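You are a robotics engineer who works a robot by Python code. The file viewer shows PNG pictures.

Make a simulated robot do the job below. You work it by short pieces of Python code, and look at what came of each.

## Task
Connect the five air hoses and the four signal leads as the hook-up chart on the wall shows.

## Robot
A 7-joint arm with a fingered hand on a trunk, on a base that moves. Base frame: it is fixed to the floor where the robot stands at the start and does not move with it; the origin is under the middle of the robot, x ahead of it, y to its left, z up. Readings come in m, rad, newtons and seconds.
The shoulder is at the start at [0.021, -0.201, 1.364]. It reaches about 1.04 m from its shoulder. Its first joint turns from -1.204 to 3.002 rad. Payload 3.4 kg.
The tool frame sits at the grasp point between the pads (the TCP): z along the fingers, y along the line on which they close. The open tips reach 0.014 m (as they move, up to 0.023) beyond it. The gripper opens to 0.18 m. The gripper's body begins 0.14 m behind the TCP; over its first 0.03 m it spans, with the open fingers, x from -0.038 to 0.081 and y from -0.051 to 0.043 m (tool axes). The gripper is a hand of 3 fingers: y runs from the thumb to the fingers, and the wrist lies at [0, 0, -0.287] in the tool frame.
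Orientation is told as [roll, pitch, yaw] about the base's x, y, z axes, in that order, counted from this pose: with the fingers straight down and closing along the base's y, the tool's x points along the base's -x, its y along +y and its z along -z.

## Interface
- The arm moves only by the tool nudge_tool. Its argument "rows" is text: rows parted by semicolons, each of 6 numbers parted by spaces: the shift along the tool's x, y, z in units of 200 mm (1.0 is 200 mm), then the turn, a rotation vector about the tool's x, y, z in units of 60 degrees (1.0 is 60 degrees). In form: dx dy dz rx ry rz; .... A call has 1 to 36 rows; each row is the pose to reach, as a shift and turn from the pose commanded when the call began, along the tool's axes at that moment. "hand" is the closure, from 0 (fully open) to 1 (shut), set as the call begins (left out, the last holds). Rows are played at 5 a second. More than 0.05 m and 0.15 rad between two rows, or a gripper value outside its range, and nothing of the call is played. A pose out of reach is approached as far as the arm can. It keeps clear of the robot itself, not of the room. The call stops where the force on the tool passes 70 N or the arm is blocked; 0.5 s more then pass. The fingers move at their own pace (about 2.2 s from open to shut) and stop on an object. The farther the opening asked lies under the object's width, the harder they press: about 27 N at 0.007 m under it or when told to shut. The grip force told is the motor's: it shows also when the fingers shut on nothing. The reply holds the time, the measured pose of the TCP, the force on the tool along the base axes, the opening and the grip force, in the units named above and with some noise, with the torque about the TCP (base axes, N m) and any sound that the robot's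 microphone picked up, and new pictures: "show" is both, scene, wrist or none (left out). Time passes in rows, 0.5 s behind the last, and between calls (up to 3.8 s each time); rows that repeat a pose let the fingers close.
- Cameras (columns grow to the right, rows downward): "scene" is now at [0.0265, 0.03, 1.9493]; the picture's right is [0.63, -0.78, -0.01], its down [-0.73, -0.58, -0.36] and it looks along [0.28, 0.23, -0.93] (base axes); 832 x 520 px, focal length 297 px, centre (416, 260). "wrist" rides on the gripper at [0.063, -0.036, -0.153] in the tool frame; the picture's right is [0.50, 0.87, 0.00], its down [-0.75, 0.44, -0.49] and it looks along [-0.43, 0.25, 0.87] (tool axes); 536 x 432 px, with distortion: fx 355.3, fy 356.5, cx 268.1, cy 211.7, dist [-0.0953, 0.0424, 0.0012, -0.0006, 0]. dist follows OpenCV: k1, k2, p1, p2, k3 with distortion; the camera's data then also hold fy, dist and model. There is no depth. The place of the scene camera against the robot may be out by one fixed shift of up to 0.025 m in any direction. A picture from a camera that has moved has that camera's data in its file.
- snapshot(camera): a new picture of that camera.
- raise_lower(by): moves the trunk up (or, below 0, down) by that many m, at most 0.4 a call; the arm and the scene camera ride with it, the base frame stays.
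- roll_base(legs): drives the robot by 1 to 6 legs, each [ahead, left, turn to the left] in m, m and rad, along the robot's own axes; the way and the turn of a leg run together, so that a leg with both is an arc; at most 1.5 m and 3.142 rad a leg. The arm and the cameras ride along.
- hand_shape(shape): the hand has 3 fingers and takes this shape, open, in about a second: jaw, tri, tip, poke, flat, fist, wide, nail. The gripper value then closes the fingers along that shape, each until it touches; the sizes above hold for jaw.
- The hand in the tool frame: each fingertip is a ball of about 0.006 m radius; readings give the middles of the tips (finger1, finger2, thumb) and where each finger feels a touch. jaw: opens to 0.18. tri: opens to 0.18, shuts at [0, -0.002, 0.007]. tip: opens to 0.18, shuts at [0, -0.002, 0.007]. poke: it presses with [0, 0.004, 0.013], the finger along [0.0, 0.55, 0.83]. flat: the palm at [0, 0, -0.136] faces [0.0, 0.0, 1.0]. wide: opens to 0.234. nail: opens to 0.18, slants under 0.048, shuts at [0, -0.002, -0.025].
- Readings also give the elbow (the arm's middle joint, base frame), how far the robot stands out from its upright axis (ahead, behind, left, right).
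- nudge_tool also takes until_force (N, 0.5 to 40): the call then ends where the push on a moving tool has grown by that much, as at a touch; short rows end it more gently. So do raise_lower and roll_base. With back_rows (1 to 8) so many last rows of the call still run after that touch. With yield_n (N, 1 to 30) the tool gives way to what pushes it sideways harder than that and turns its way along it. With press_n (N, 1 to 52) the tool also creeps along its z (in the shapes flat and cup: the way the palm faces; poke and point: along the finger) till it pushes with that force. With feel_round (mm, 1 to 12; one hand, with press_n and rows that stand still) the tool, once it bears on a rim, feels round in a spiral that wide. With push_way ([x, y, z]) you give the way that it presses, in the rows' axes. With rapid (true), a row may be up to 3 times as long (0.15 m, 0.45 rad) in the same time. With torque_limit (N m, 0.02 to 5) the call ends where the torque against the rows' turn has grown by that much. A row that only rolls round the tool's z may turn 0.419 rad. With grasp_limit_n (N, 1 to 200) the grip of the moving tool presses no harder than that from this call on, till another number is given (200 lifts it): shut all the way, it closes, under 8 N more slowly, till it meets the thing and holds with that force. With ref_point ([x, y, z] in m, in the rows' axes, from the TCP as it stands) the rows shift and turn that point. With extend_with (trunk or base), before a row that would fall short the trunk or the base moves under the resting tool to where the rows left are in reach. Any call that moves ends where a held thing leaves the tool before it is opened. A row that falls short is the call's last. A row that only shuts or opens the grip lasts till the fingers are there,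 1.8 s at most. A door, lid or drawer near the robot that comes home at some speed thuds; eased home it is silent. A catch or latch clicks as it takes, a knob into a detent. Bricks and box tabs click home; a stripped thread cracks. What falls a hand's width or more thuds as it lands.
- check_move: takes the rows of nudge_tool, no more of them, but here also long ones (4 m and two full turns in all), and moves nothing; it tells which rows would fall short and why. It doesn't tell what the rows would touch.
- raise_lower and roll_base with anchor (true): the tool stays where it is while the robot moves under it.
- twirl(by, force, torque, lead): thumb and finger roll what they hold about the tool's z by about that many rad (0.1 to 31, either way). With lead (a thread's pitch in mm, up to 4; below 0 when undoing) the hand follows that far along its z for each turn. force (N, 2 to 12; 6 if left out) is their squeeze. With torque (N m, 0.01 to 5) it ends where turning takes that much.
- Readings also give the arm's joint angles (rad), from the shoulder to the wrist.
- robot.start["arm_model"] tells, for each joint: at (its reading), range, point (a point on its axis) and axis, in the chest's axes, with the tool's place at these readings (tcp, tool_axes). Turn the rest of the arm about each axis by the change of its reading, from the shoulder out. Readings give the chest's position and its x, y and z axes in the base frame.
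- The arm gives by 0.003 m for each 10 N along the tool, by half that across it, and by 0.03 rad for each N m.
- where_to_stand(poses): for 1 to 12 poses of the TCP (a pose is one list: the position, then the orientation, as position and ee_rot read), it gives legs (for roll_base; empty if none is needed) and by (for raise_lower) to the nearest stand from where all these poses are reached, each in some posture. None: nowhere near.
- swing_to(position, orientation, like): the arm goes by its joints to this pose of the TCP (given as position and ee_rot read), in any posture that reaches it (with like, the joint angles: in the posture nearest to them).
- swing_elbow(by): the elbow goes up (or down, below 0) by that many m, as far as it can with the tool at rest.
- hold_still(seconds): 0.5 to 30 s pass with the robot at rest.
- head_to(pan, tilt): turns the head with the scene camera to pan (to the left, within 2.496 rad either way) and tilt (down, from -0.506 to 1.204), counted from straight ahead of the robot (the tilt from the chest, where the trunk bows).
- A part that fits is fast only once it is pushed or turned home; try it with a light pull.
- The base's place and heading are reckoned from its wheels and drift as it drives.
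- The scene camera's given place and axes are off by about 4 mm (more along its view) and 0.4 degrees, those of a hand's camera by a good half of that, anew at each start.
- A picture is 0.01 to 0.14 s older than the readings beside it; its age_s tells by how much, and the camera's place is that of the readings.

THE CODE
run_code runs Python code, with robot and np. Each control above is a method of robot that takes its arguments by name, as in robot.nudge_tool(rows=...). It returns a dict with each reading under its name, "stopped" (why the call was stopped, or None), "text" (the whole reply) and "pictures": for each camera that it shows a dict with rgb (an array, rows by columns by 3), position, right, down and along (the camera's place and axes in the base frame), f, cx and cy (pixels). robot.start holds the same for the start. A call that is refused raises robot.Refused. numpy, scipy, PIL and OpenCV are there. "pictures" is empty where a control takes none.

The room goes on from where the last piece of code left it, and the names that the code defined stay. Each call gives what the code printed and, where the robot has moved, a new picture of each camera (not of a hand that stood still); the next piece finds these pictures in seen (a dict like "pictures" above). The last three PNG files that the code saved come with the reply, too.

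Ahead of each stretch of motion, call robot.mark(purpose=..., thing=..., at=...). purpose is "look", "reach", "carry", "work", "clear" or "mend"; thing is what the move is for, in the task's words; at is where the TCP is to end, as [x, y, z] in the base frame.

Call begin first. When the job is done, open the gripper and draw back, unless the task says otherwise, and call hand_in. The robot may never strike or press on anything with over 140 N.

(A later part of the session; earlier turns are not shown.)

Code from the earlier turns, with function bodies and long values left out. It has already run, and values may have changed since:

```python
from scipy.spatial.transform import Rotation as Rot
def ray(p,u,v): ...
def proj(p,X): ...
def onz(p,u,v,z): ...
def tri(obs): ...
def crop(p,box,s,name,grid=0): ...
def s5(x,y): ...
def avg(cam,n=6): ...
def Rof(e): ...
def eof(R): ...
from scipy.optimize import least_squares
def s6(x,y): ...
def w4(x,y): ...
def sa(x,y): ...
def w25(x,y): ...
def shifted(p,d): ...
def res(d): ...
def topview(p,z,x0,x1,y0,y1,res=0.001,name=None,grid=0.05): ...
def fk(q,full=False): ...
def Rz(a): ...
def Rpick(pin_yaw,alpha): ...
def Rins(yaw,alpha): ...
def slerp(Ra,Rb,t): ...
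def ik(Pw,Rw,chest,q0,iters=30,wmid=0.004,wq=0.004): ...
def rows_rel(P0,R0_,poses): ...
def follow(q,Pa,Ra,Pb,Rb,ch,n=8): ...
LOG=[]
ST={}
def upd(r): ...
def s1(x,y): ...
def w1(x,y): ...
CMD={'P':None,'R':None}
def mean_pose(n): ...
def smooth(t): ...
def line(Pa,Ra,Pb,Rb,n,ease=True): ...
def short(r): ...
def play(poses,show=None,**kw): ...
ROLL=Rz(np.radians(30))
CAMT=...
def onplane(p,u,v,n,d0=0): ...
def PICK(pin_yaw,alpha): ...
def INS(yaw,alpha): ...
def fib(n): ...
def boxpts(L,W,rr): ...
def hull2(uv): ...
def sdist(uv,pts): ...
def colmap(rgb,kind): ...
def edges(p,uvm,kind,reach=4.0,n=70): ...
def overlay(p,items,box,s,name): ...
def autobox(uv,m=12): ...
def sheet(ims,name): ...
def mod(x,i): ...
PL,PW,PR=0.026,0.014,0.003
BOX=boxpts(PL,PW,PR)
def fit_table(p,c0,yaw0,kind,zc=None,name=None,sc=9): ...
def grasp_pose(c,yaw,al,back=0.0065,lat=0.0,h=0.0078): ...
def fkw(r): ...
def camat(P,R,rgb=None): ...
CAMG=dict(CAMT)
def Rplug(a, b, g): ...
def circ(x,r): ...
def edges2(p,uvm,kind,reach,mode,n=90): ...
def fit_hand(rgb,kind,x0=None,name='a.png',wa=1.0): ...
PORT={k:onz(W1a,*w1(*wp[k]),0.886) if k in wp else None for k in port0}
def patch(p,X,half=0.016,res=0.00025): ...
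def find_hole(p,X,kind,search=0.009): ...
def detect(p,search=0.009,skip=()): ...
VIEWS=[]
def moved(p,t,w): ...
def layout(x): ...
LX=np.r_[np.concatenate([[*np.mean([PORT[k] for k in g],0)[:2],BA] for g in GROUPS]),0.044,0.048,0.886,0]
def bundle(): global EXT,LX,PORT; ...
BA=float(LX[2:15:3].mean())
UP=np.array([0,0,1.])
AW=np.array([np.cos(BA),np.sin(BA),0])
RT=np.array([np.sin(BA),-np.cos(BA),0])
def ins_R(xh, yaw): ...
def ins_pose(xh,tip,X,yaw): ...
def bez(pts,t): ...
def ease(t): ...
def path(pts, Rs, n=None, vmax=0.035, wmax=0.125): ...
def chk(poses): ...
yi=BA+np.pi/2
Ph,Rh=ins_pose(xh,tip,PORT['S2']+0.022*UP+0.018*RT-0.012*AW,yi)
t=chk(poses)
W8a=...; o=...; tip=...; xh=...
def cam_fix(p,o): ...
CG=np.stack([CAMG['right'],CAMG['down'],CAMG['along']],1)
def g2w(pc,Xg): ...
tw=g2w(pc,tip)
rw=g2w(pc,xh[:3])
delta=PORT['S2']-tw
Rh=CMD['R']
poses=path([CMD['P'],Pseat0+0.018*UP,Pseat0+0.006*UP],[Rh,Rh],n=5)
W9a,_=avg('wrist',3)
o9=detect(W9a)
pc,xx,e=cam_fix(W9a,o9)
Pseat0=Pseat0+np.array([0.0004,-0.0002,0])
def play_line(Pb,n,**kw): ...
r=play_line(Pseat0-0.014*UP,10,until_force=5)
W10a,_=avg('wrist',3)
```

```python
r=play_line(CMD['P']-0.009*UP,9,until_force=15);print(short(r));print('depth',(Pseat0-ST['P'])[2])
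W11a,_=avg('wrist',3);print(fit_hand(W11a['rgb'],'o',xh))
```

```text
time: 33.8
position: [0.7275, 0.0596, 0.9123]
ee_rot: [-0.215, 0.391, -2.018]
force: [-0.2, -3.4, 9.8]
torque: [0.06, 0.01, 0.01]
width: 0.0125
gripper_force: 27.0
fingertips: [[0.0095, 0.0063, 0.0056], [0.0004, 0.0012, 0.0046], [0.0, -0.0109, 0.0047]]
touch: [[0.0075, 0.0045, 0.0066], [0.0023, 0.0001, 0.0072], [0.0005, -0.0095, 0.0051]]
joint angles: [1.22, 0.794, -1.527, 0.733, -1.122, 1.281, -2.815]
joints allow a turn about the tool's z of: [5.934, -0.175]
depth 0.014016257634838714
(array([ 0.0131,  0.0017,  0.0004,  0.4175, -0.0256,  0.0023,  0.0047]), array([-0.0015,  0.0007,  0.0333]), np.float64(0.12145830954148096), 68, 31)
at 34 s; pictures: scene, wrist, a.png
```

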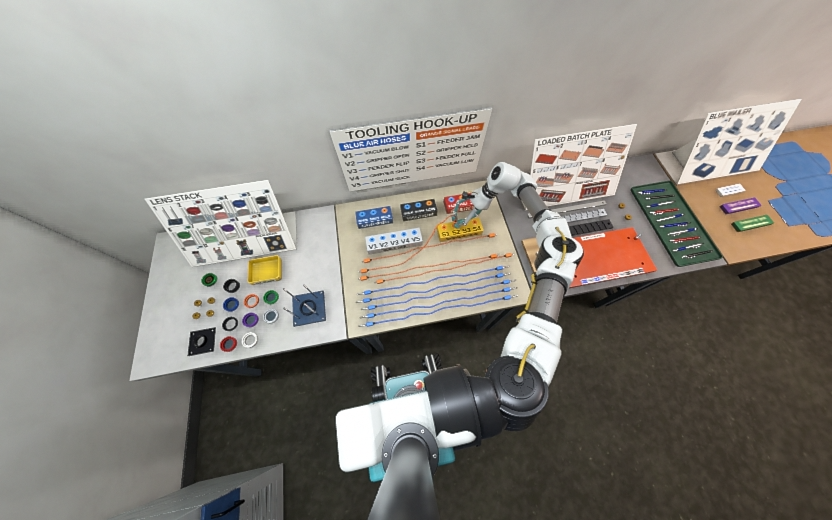

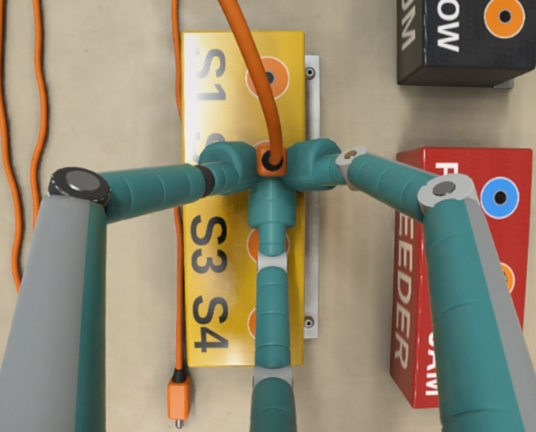

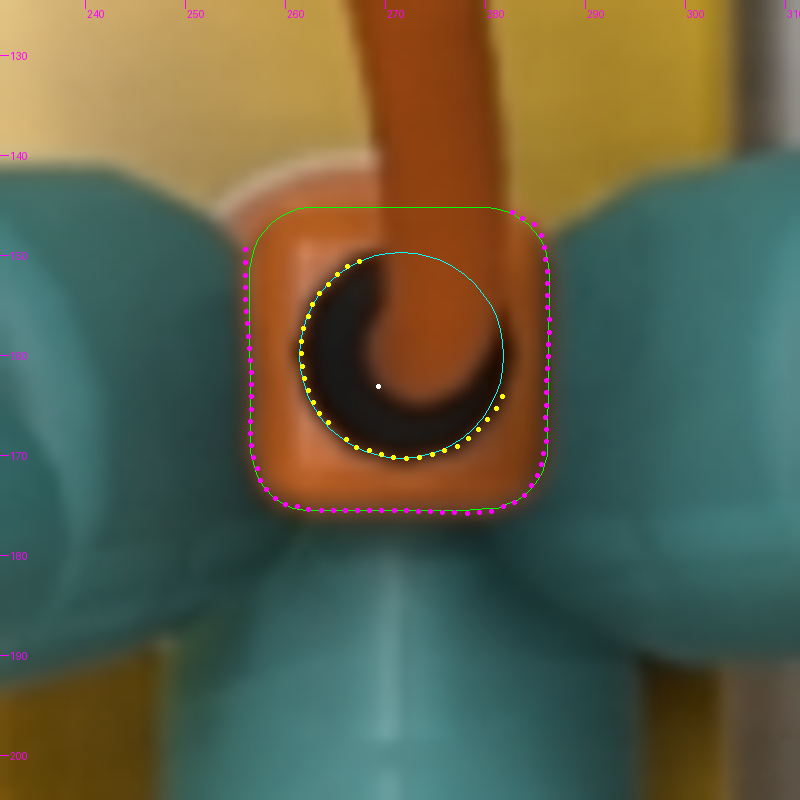

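```python
print([ (r_['time'],r_.get('sound')) for r_ in LOG[-3:]], LOG[-1].keys())
print(CMD['P'])
robot.mark(purpose='work',thing='second signal lead, light pull on the plug in S2',at=[float(v) for v in CMD['P']+0.011*UP])
Pa=CMD['P'].copy();Pb=Pa+0.011*UP
r=play(line(Pa,Rh,Pb,Rh,5,False)+[(Pb,Rh)]*2,until_force=15);print(short(r));print('depth',(Pseat0-ST['P'])[2])
W12a,_=avg('wrist',3);print(fit_hand(W12a['rgb'],'o',xh))
for p in (W9a,W10a,W11a,W12a):
    o=detect(p);print(p['position'],{k:v.round(1).tolist() for k,v in o.items()})
```

```text
[(28.5, None), (31.3, None), (33.8, None)] dict_keys(['stopped', 'text', 'time', 'position', 'ee_rot', 'force', 'torque', 'width', 'gripper_force', 'shape', 'fingertips', 'touch', 'joint angles', 'elbow', "joints allow a turn about the tool's z of", 'trunk travel left (down, up)', 'robot x, y, heading', 'stands out', 'chest position', 'chest axes', 'head pan, tilt', 'pictures'])
[0.7259 0.0609 0.9058]
time: 35.9
position: [0.727, 0.0609, 0.9185]
ee_rot: [-0.213, 0.387, -2.017]
force: [1.1, -2.1, 0.1]
mean force: [1.24, -1.84, -1.75]
torque: [-0.04, -0.03, -0.04]
width: 0.0122
gripper_force: 26.6
fingertips: [[0.008, 0.0059, 0.0062], [0.0004, 0.0012, 0.0046], [0.0, -0.0109, 0.0047]]
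touch: [[0.008, 0.0035, 0.0056], [0.0014, 0.0, 0.0092], [0.0004, -0.0096, 0.0051]]
joint angles: [1.232, 0.806, -1.529, 0.764, -1.134, 1.283, -2.794]
joints allow a turn about the tool's z of: [5.934, -0.175]
depth 0.00781625763483873
(array([ 0.0125,  0.0017,  0.0037,  0.4429, -0.0171, -0.0049,  0.0048]), array([-0.0029,  0.0011,  0.0362]), np.float64(0.21270897500038188), 80, 33)
[0.7212 0.0613 1.1042] {'LOW': [484.0, 34.8]}
[0.7221 0.0607 1.0861] {'S1': [270.1, 79.5], 'LOW': [504.0, 19.2], 'FLIP': [498.5, 198.9]}
[0.7237 0.06   1.0821] {'S1': [269.3, 77.0], 'S2': [267.8, 162.6], 'LOW': [504.6, 16.0], 'FLIP': [499.9, 197.3]}
[0.7231 0.0613 1.0887] {'S1': [270.0, 82.4], 'LOW': [498.9, 23.1], 'FLIP': [493.7, 199.6]}
at 36 s; pictures: scene, wrist, a.png
```

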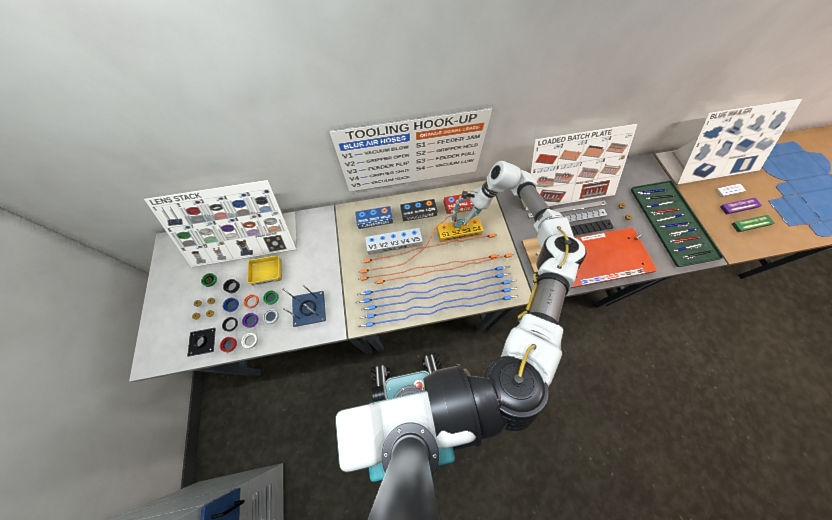

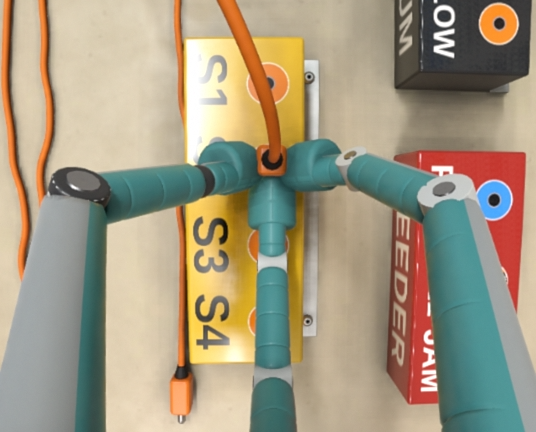

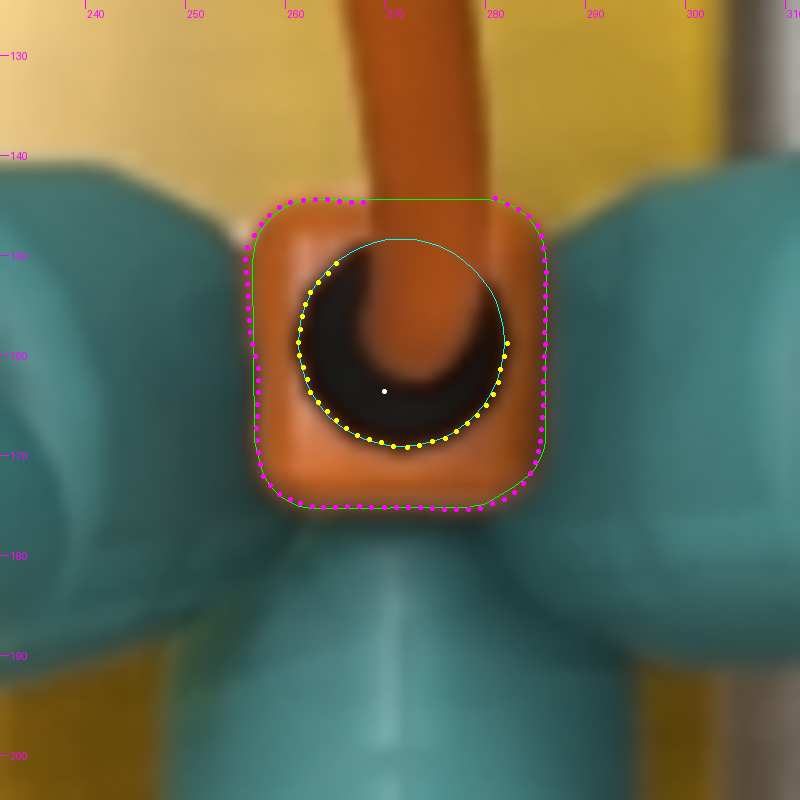

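```python
robot.mark(purpose='work',thing='second signal lead, press the plug home in S2',at=[float(v) for v in Pseat0-0.014*UP])
def press(F,n=8,**kw):
    w=CMD['R'].T@(-UP)
    r=upd(robot.nudge_tool(rows='; '.join(['0 0 0 0 0 0']*n),press_n=F,push_way=[float(v) for v in w],**kw))
    return r
r=press(20,8);print(short(r));print('depth',(Pseat0-ST['P'])[2])
W13a,_=avg('wrist',3);print(fit_hand(W13a['rgb'],'o',xh))
for p in (W10a,W11a,W12a,W13a):
    o=detect(p,skip=('S2',));pc,xx,e=cam_fix(p,o);x_,t_,*_=fit_hand(p['rgb'],'o',xh,None);print(pc['position'],list(o),'rear',g2w(pc,x_[:3]),'tip',g2w(pc,t_)-PORT['S2'])
```

```text
time: 38.2
position: [0.7251, 0.0569, 0.9026]
ee_rot: [-0.214, 0.39, -2.019]
force: [-3.0, -9.9, 10.3]
mean force: [0.35, -5.72, 10.53]
torque: [-0.01, -0.07, 0.02]
width: 0.0114
gripper_force: 19.7
fingertips: [[0.0016, 0.0061, 0.0034], [0.0057, -0.003, 0.0011], [-0.0008, -0.0078, 0.0039]]
joint angles: [1.204, 0.785, -1.522, 0.719, -1.124, 1.274, -2.829]
joints allow a turn about the tool's z of: [5.934, -0.175]
heard: snap
depth 0.023716257634838755
(array([ 0.0177,  0.0007, -0.0022,  0.4047, -0.0544, -0.0119,  0.0048]), array([ 0.0035, -0.0012,  0.0308]), np.float64(0.2438714671634301), 64, 5)
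[0.7213 0.0612 1.0841] ['S1', 'LOW', 'FLIP'] rear [0.725  0.073  0.9166] tip [ 0.0006 -0.0002 -0.0107]
[0.7213 0.0598 1.0817] ['S1', 'LOW', 'FLIP'] rear [0.7251 0.0718 0.9177] tip [ 0.0005 -0.0007 -0.0096]
[0.7209 0.0618 1.088 ] ['S1', 'LOW', 'FLIP'] rear [0.7245 0.0738 0.9206] tip [ 0.0002  0.0003 -0.0067]
[0.7216 0.0628 1.0714] ['S1', 'LOW', 'FLIP', 'FULL'] rear [0.7245 0.0766 0.9115] tip [-0.0012  0.0042 -0.0157]
at 39 s; pictures: scene, wrist, a.png
```

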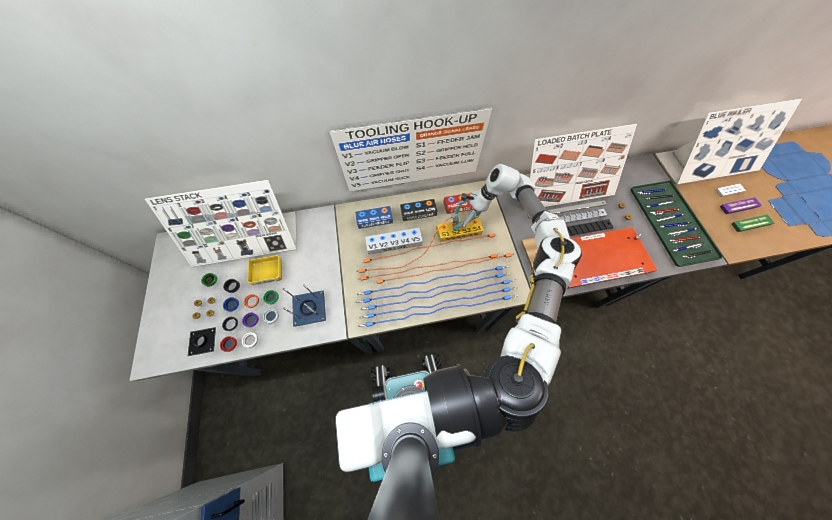

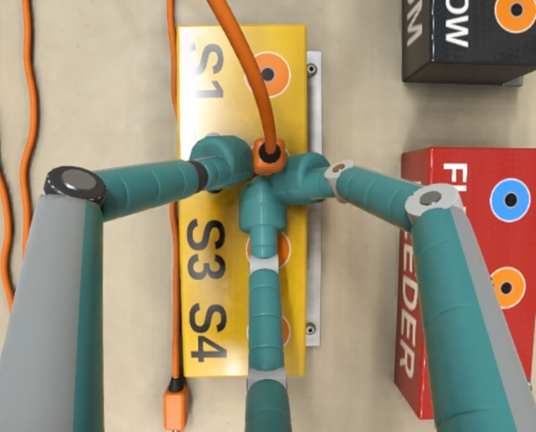

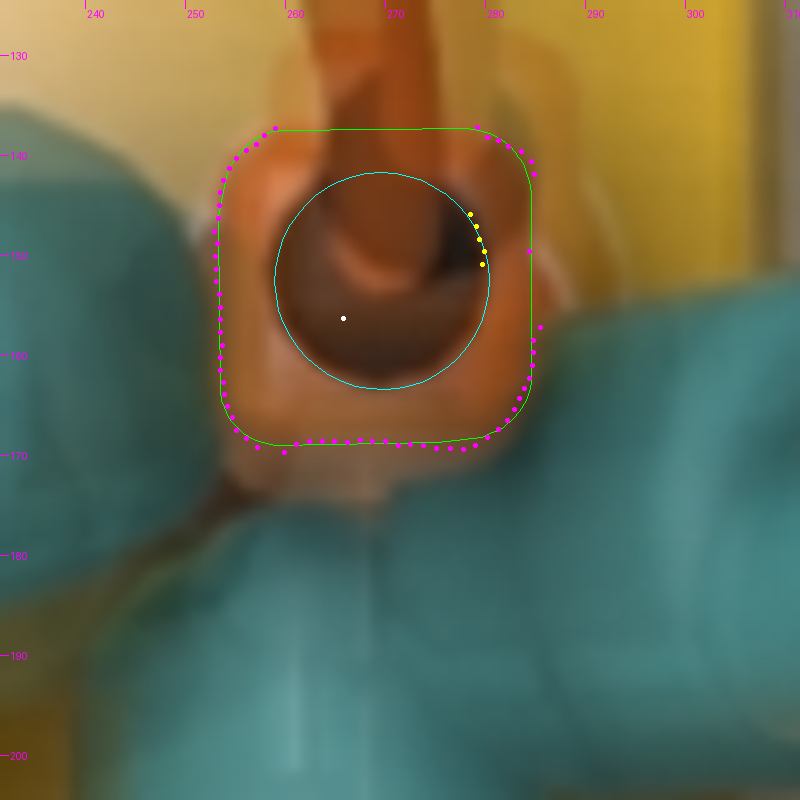

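```python
print(r['text'])
W14a,_=avg('wrist',4)
x_,t_,*e_=fit_hand(W14a['rgb'],'o',np.array([0.016,0.0005,-0.005,0.42,0,0,0.0048]),'a.png');print(x_,t_,e_)
o=detect(W14a,skip=('S2',));pc,xx,e=cam_fix(W14a,o);print(pc['position'],list(o),'rear',g2w(pc,x_[:3]),'tip',g2w(pc,t_)-PORT['S2'])
crop(W14a,(180,90,360,250),6,'b.png',10)
```

```text
time: 38.2
position: [0.7251, 0.0569, 0.9026]
ee_rot: [-0.214, 0.39, -2.019]
force: [-3.0, -9.9, 10.3]
mean force: [0.35, -5.72, 10.53]
torque: [-0.01, -0.07, 0.02]
width: 0.0114
gripper_force: 19.7
shape: jaw
fingertips: [[0.0016, 0.0061, 0.0034], [0.0057, -0.003, 0.0011], [-0.0008, -0.0078, 0.0039]]
joint angles: [1.204, 0.785, -1.522, 0.719, -1.124, 1.274, -2.829]
elbow: [0.3878, -0.1029, 1.2589]
joints allow a turn about the tool's z of: [5.934, -0.175]
trunk travel left (down, up): [-0.467, 0.075]
robot x, y, heading: [0.0377, 0.3069, 0.13]
stands out: [0.708, 0.268, 0.258, 0.568]
chest position: [0.0408, 0.2964, 1.3609]
chest axes: [[0.992, 0.1258, -0.0041], [-0.1258, 0.992, 0.007], [0.0049, -0.0064, 1.0]]
head pan, tilt: [-0.199, 1.15]
heard: snap
[ 0.019   0.0006 -0.0047  0.5434 -0.0513 -0.0074  0.0047] [ 0.0004 -0.0013  0.026 ] [np.float64(0.16284881928672235), 68, 35]
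[0.7215 0.0624 1.0714] ['S1', 'LOW', 'FLIP', 'FULL'] rear [0.7243 0.0767 0.9144] tip [-0.0006 -0.0005 -0.0127]
at 39 s; pictures: a.png, b.png
```

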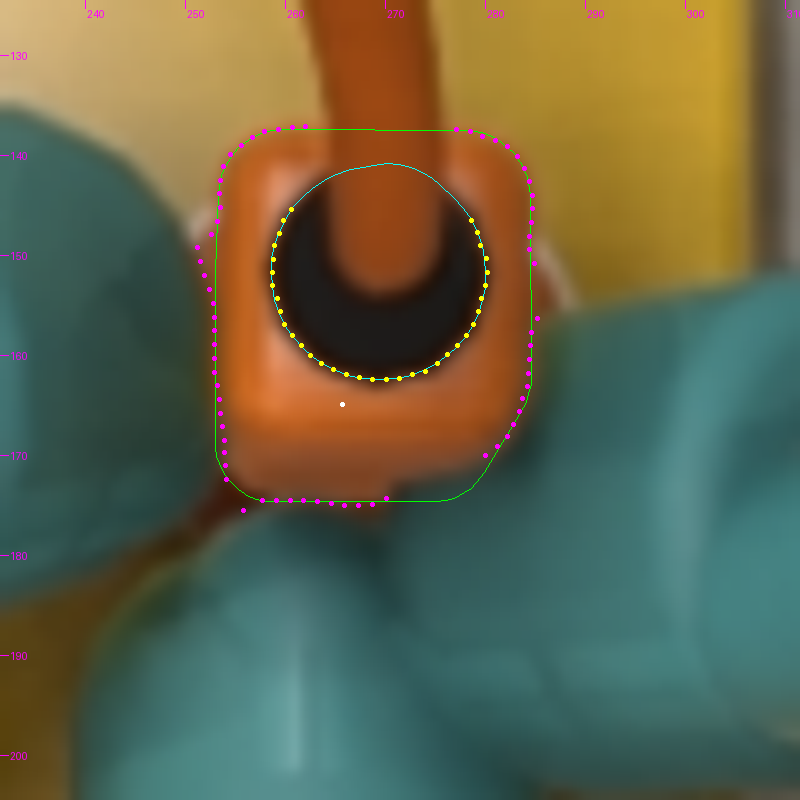

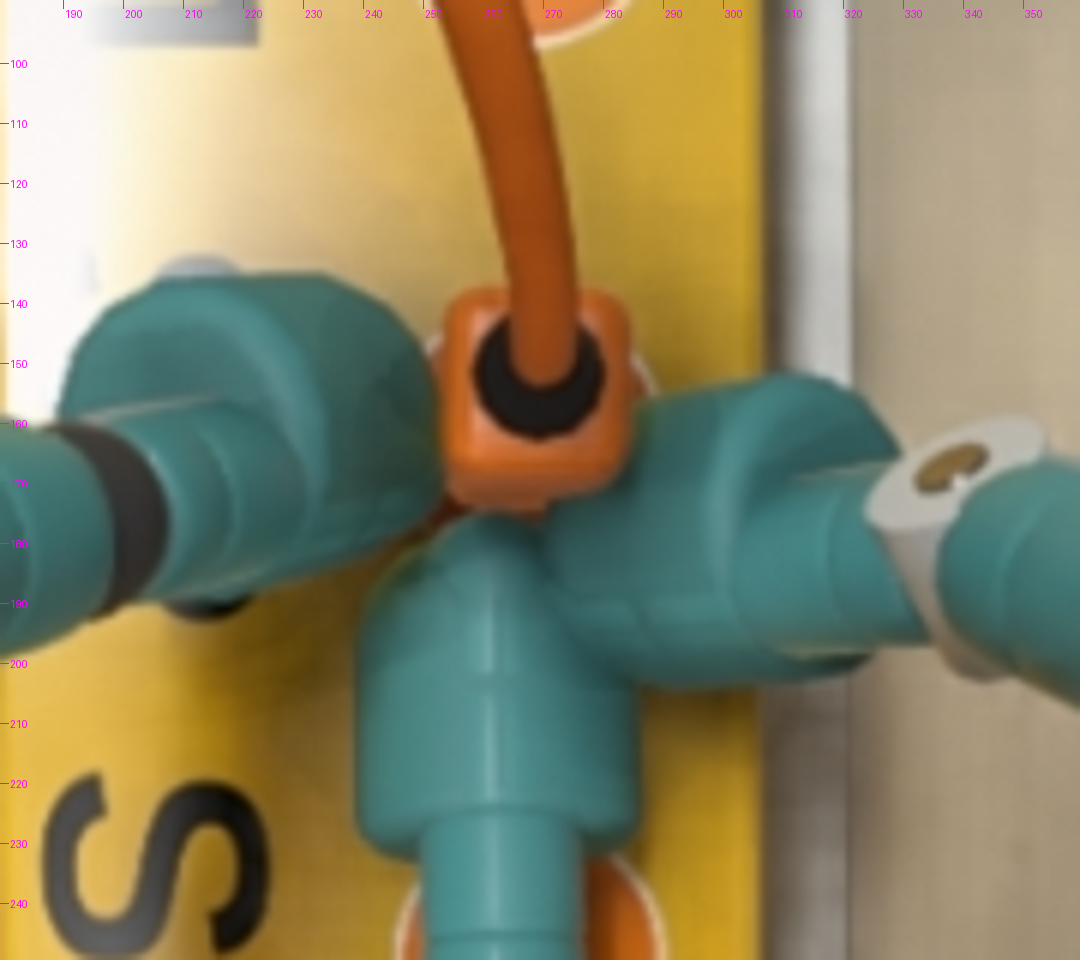

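```python
CMD['P']=np.r_[Pseat0[:2],0.898]
Pb=np.r_[Pseat0[:2],0.975]+0.03*RT
robot.mark(purpose='clear',thing='plug in S2',at=[float(v) for v in Pb])
poses=[(CMD['P']+0.004*UP,Rh)]+path([CMD['P']+0.004*UP,CMD['P']+0.03*UP+0.006*RT,Pb],[Rh,Rh],n=6)
rows=rows_rel(CMD['P'],CMD['R'],poses)
r=upd(robot.nudge_tool(rows=rows,hand=0.83));print(short(r));print(Pb)
CMD['P']=ST['P'].copy()
W15a,_=avg('wrist',4);S2a,_=avg('scene',4)
crop(W15a,(180,40,360,220),6,'a.png',10)
crop(S2a,(340,170,540,340),6,'b.png',10)
```

```text
time: 40.9
position: [0.7283, 0.0326, 0.9747]
ee_rot: [-0.216, 0.389, -2.015]
force: [0.3, -0.6, -0.3]
torque: [0.01, 0.02, -0.01]
width: 0.0298
gripper_force: 0.0
fingertips: [[0.0184, 0.0108, 0.0069], [-0.0187, 0.0103, 0.0061], [0.0001, -0.022, 0.0077]]
joint angles: [1.306, 0.855, -1.508, 0.773, -1.15, 1.382, -2.791]
joints allow a turn about the tool's z of: [5.934, -0.175]
[0.7295 0.0311 0.975 ]
at 41 s; pictures: scene, wrist, a.png, b.png
```

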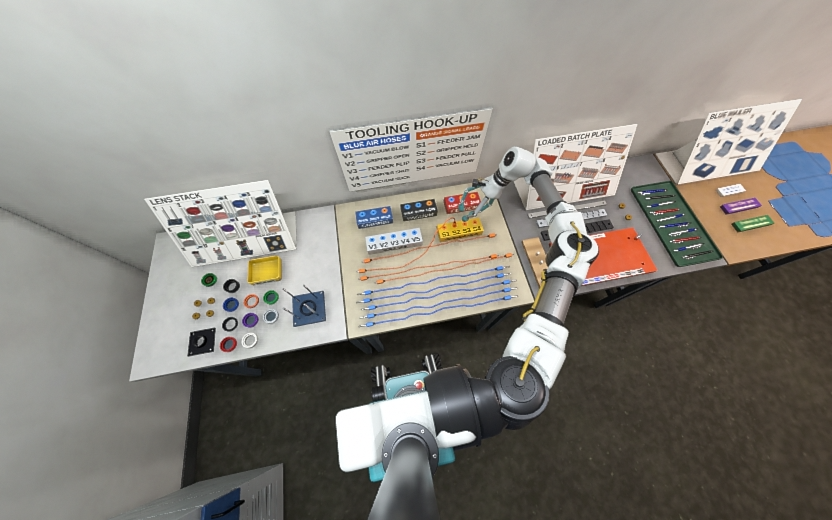

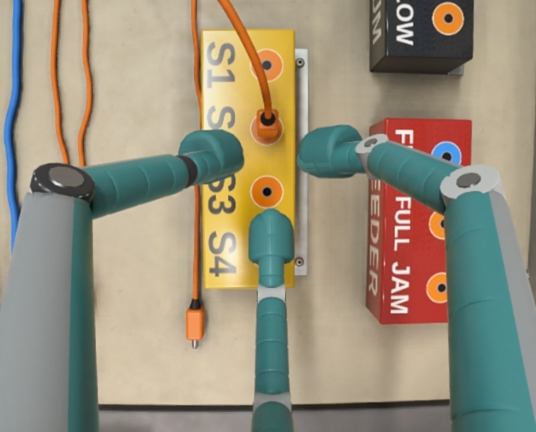

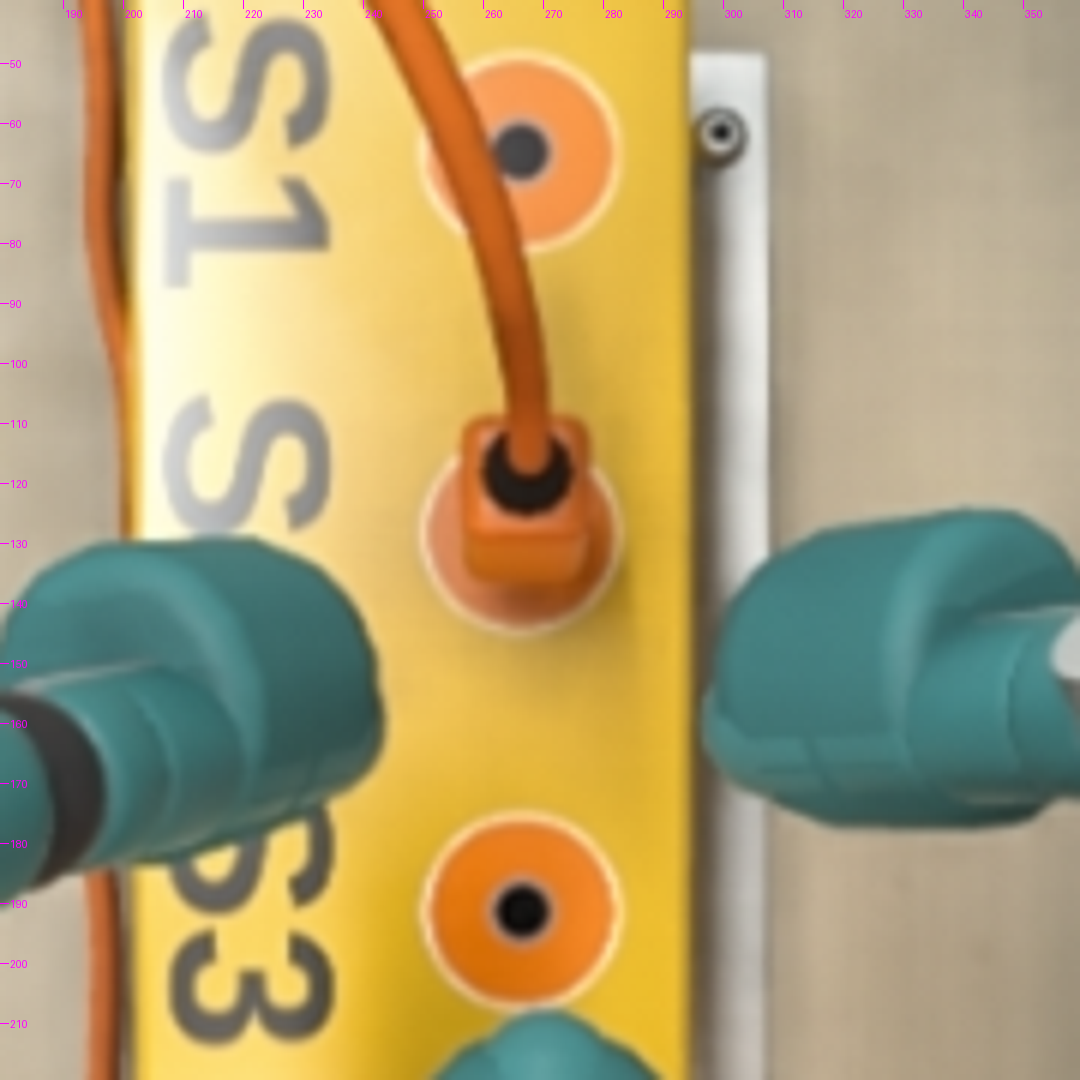

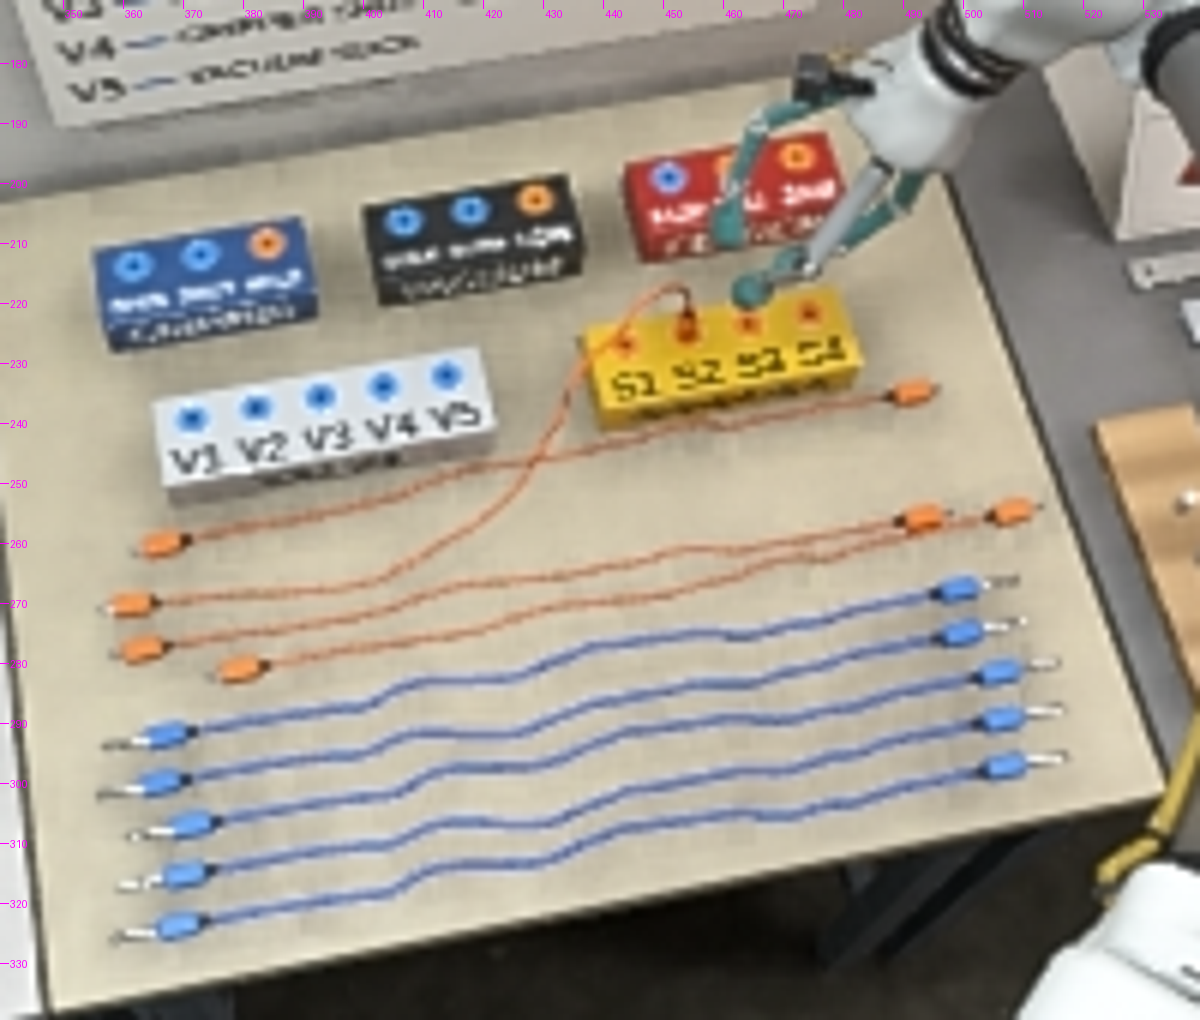

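```python
def fit_port(views,port,kind,roll0,name=None,x0=None,sc=10):
    # plug standing in a port: x = rear middle (3), lean (2), roll ; several corrected cameras
    X=PORT[port]
    x=np.r_[X+[0,0,0.025],0,0,roll0] if x0 is None else x0.copy()
    def RR(x):
        ax=np.array([-x[3],-x[4],-1.]);ax/=np.linalg.norm(ax);y=np.array([np.cos(x[5]),np.sin(x[5]),0]);y-=ax*(ax@y);y/=np.linalg.norm(y)
        return np.stack([ax,y,np.cross(ax,y)],1)
    B=BOX+[PL/2,0,0];CN=np.r_[circ(0,0.0048),circ(-0.008,0.003)]
    mb=lambda x,p:proj(p,x[:3]+B@RR(x).T);mc=lambda x,p:proj(p,x[:3]+CN@RR(x).T)
    for reach in (7,4,2.5,1.5):
        C=[edges2(p,mc(x,p),kind,reach,'cone',50) for p in views]
        E=[edges2(p,mb(x,p),kind,reach,'body') for p in views] if reach<5 else [np.zeros((0,2))]*len(views)
        def f(x):
            mouth=x[:3]+RR(x)[:,0]*0.028
            return np.r_[np.concatenate([np.r_[sdist(mb(x,p),e),2*sdist(mc(x,p),c_)] for p,e,c_ in zip(views,E,C)]),(mouth-X)[:2]/0.0003,(x[2]-X[2]-0.025)/0.004,(x[5]-roll0)*3]
        x=least_squares(f,x,loss='soft_l1' if reach>5 else 'cauchy',f_scale=0.6,x_scale=[1e-3]*3+[.03]*3).x
    if name: sheet([overlay(p,[('hull',mb(x,p),(0,255,0)),('hull',mc(x,p),(0,255,255)),('pts',e,(255,0,255)),('pts',c_,(255,255,0))],autobox(mb(x,p),14),sc,name) for p,e,c_ in zip(views,E,C)],name)
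    return x
o=detect(W15a,skip=('S2',));VIEWS.append((W15a,o));xb=bundle();pc15,xx,e=cam_fix(W15a,o);print(list(o),xx,e)
x=fit_port([pc15],'S2','o',BA,'a.png');print(x,np.degrees(x[3:5]),PORT['S2'])
```

```text
layout [ 0.6942  0.3312  0.1184  0.7272  0.0517  0.1187  0.8163  0.4113  0.1187  0.8394  0.2167  0.1186  0.8624  0.022   0.1189  0.0442  0.0482  0.8909 -0.    ] ext [-0.0001 -0.0007  0.0013 -0.0037  0.0017  0.002 ] rms 0.26911156018349225
['S1', 'S3', 'LOW'] [ 0.0003 -0.0001  0.0005 -0.0002  0.0002 -0.0004] 0.1286625802198671
[ 0.7246  0.0757  0.921  -0.0037  0.2701  0.0918] [-0.2116 15.4729] [0.7246 0.0737 0.8909]
at 41 s; pictures: a.png
```

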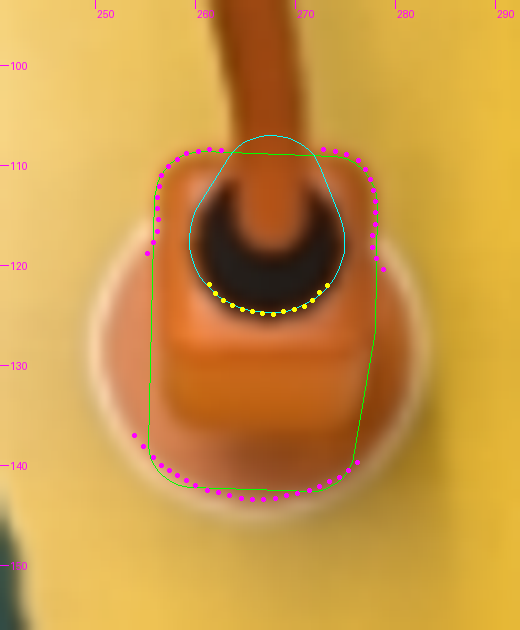

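```python
def hand_off(pc):
    # commanded TCP minus the TCP that the corrected camera implies
    Cm=np.stack([pc['right'],pc['down'],pc['along']],1);G=Cm@CG.T
    return g2w(pc,np.zeros(3)),G
Pv,Gv=hand_off(pc15);print(Pv,ST['P'],CMD['P'],Rot.from_matrix(Gv@(CMD['R']@ROLL.T).T).as_rotvec())
CMD['P']=np.array([0.7290,0.0320,0.9750])
dP=CMD['P']-Pv;print(dP)
R2=ins_R([0,0,0,np.radians(12),0,0],yi);G2=R2@ROLL.T
P2=np.array([0.7246,0.0755,0.9085])-G2@np.array([0.0035,0.0005,0.007])+dP
robot.mark(purpose='mend',thing='plug in S2, take it again to try it',at=[float(v) for v in P2])
poses=path([CMD['P'],P2+0.03*UP+0.012*RT,P2],[CMD['R'],R2],n=8);print(chk(poses))
r=play(poses);print(short(r))
W16a,_=avg('wrist',3);crop(W16a,(190,100,350,240),7,'a.png',10)
```

```text
[0.7289 0.034  0.9731] [0.7283 0.0326 0.9747] [0.7283 0.0326 0.9747] [-0.0057 -0.0008 -0.0036]
[ 0.0001 -0.002   0.0019]
every row is in reach
time: 42.9
position: [0.7246, 0.0706, 0.917]
ee_rot: [-0.104, 0.185, -1.984]
force: [0.1, 0.6, 0.2]
torque: [0.02, -0.05, 0.01]
width: 0.0298
gripper_force: 0.2
fingertips: [[0.0184, 0.0108, 0.0069], [-0.0187, 0.0103, 0.0061], [0.0001, -0.022, 0.0077]]
joint angles: [1.323, 0.777, -1.613, 0.89, -1.358, 1.264, -2.559]
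joints allow a turn about the tool's z of: [5.585, -0.349]
at 43 s; pictures: scene, wrist, a.png
```

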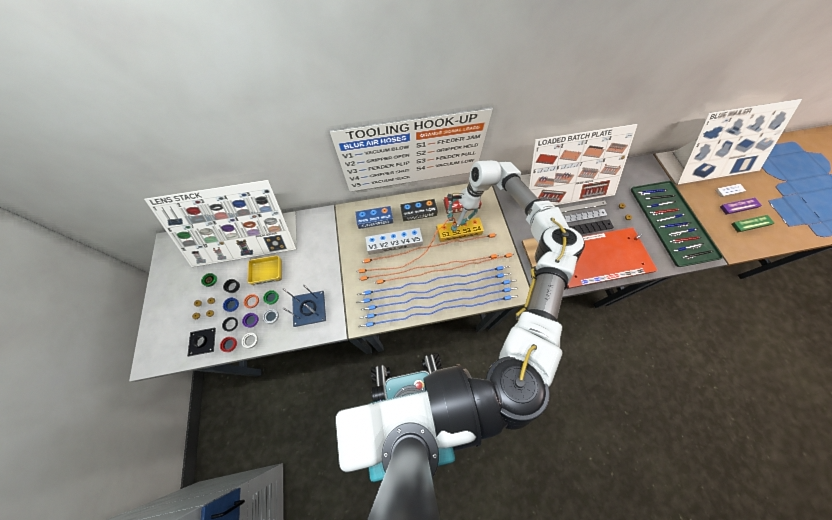

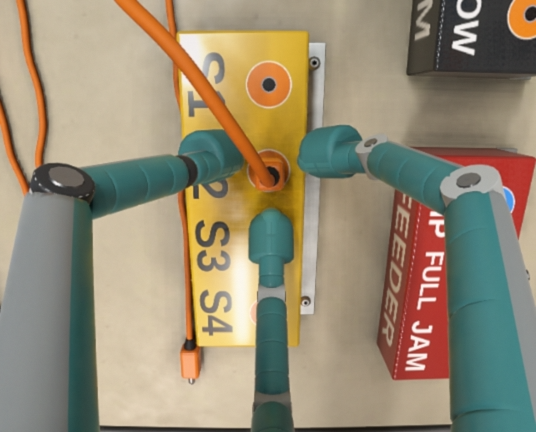

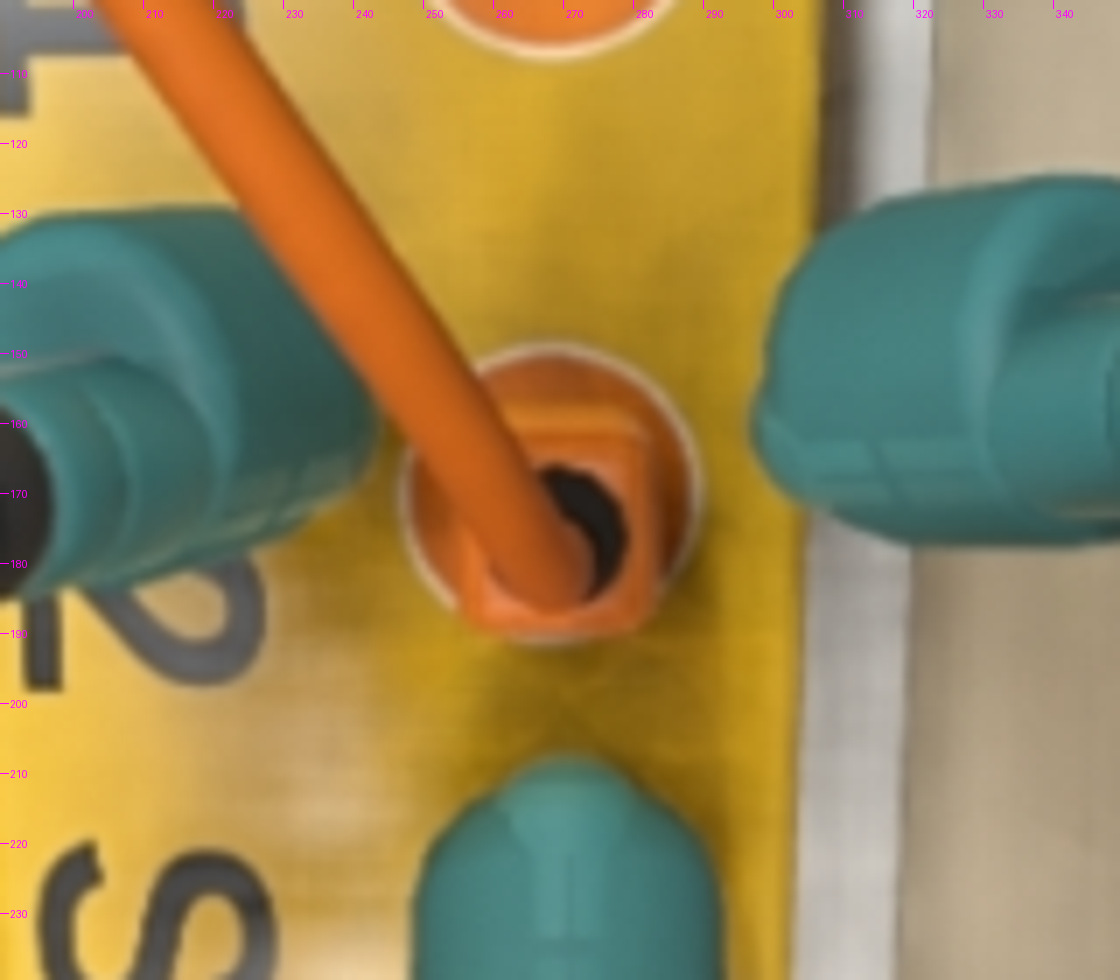

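```python
r=play([(CMD['P'],CMD['R'])]*3,hand=1.0);print(short(r))
W17a,_=avg('wrist',2)
robot.mark(purpose='work',thing='second signal lead, light pull on the plug in S2',at=[float(v) for v in CMD['P']+0.005*UP])
r=play_line(CMD['P']+0.007*UP,7,until_force=5);print(short(r))
W18a,_=avg('wrist',2)
sheet([crop(W17a,(220,120,320,220),7,'a.png',10),crop(W18a,(220,120,320,220),7,'a.png',10)],'a.png')
for p in (W16a,W17a,W18a):
    o=detect(p,skip=('S2',));pc,xx,e=cam_fix(p,o);print(pc['position'],{k:v.round(1).tolist() for k,v in o.items()})
```

```text
time: 44.8
position: [0.7254, 0.068, 0.9149]
ee_rot: [-0.104, 0.185, -1.984]
force: [0.6, -3.3, 0.3]
mean force: [0.02, -0.76, -0.05]
torque: [-0.06, -0.05, 0.06]
width: 0.0135
gripper_force: 26.9
fingertips: [[0.0084, 0.0078, 0.0066], [-0.0052, 0.003, 0.0061], [0.0003, -0.0116, 0.0049]]
touch: [[0.0067, 0.0037, 0.006], [-0.0018, 0.0019, 0.0063], [0.0025, -0.009, 0.0062]]
joint angles: [1.323, 0.778, -1.613, 0.892, -1.36, 1.262, -2.557]
joints allow a turn about the tool's z of: [5.585, -0.349]
time: 46.4
position: [0.7248, 0.0668, 0.9147]
ee_rot: [-0.102, 0.183, -1.984]
force: [1.3, -2.9, -0.1]
torque: [-0.07, -0.06, -0.03]
width: 0.0134
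gripper_force: 27.1
fingertips: [[0.0072, 0.007, 0.0064], [-0.0034, 0.0022, 0.0044], [0.0004, -0.0109, 0.005]]
touch: [[0.0062, 0.0046, 0.0058], [-0.0005, -0.0001, 0.0067], [0.0008, -0.0086, 0.0055]]
joint angles: [1.323, 0.782, -1.613, 0.899, -1.365, 1.26, -2.552]
joints allow a turn about the tool's z of: [5.585, -0.349]
stopped in row 5: the force on the tool changed by as much as was asked; the commanded pose now lies on the row's line, as far along as the tool got
[0.7193 0.1094 1.0794] {'S1': [268.4, 84.3]}
[0.7192 0.1087 1.0787] {'S1': [268.5, 81.5], 'FLIP': [496.5, 203.3]}
[0.7188 0.108  1.0783] {'S1': [269.0, 78.9], 'FLIP': [497.7, 201.3]}
at 46 s; pictures: scene, wrist, a.png
```

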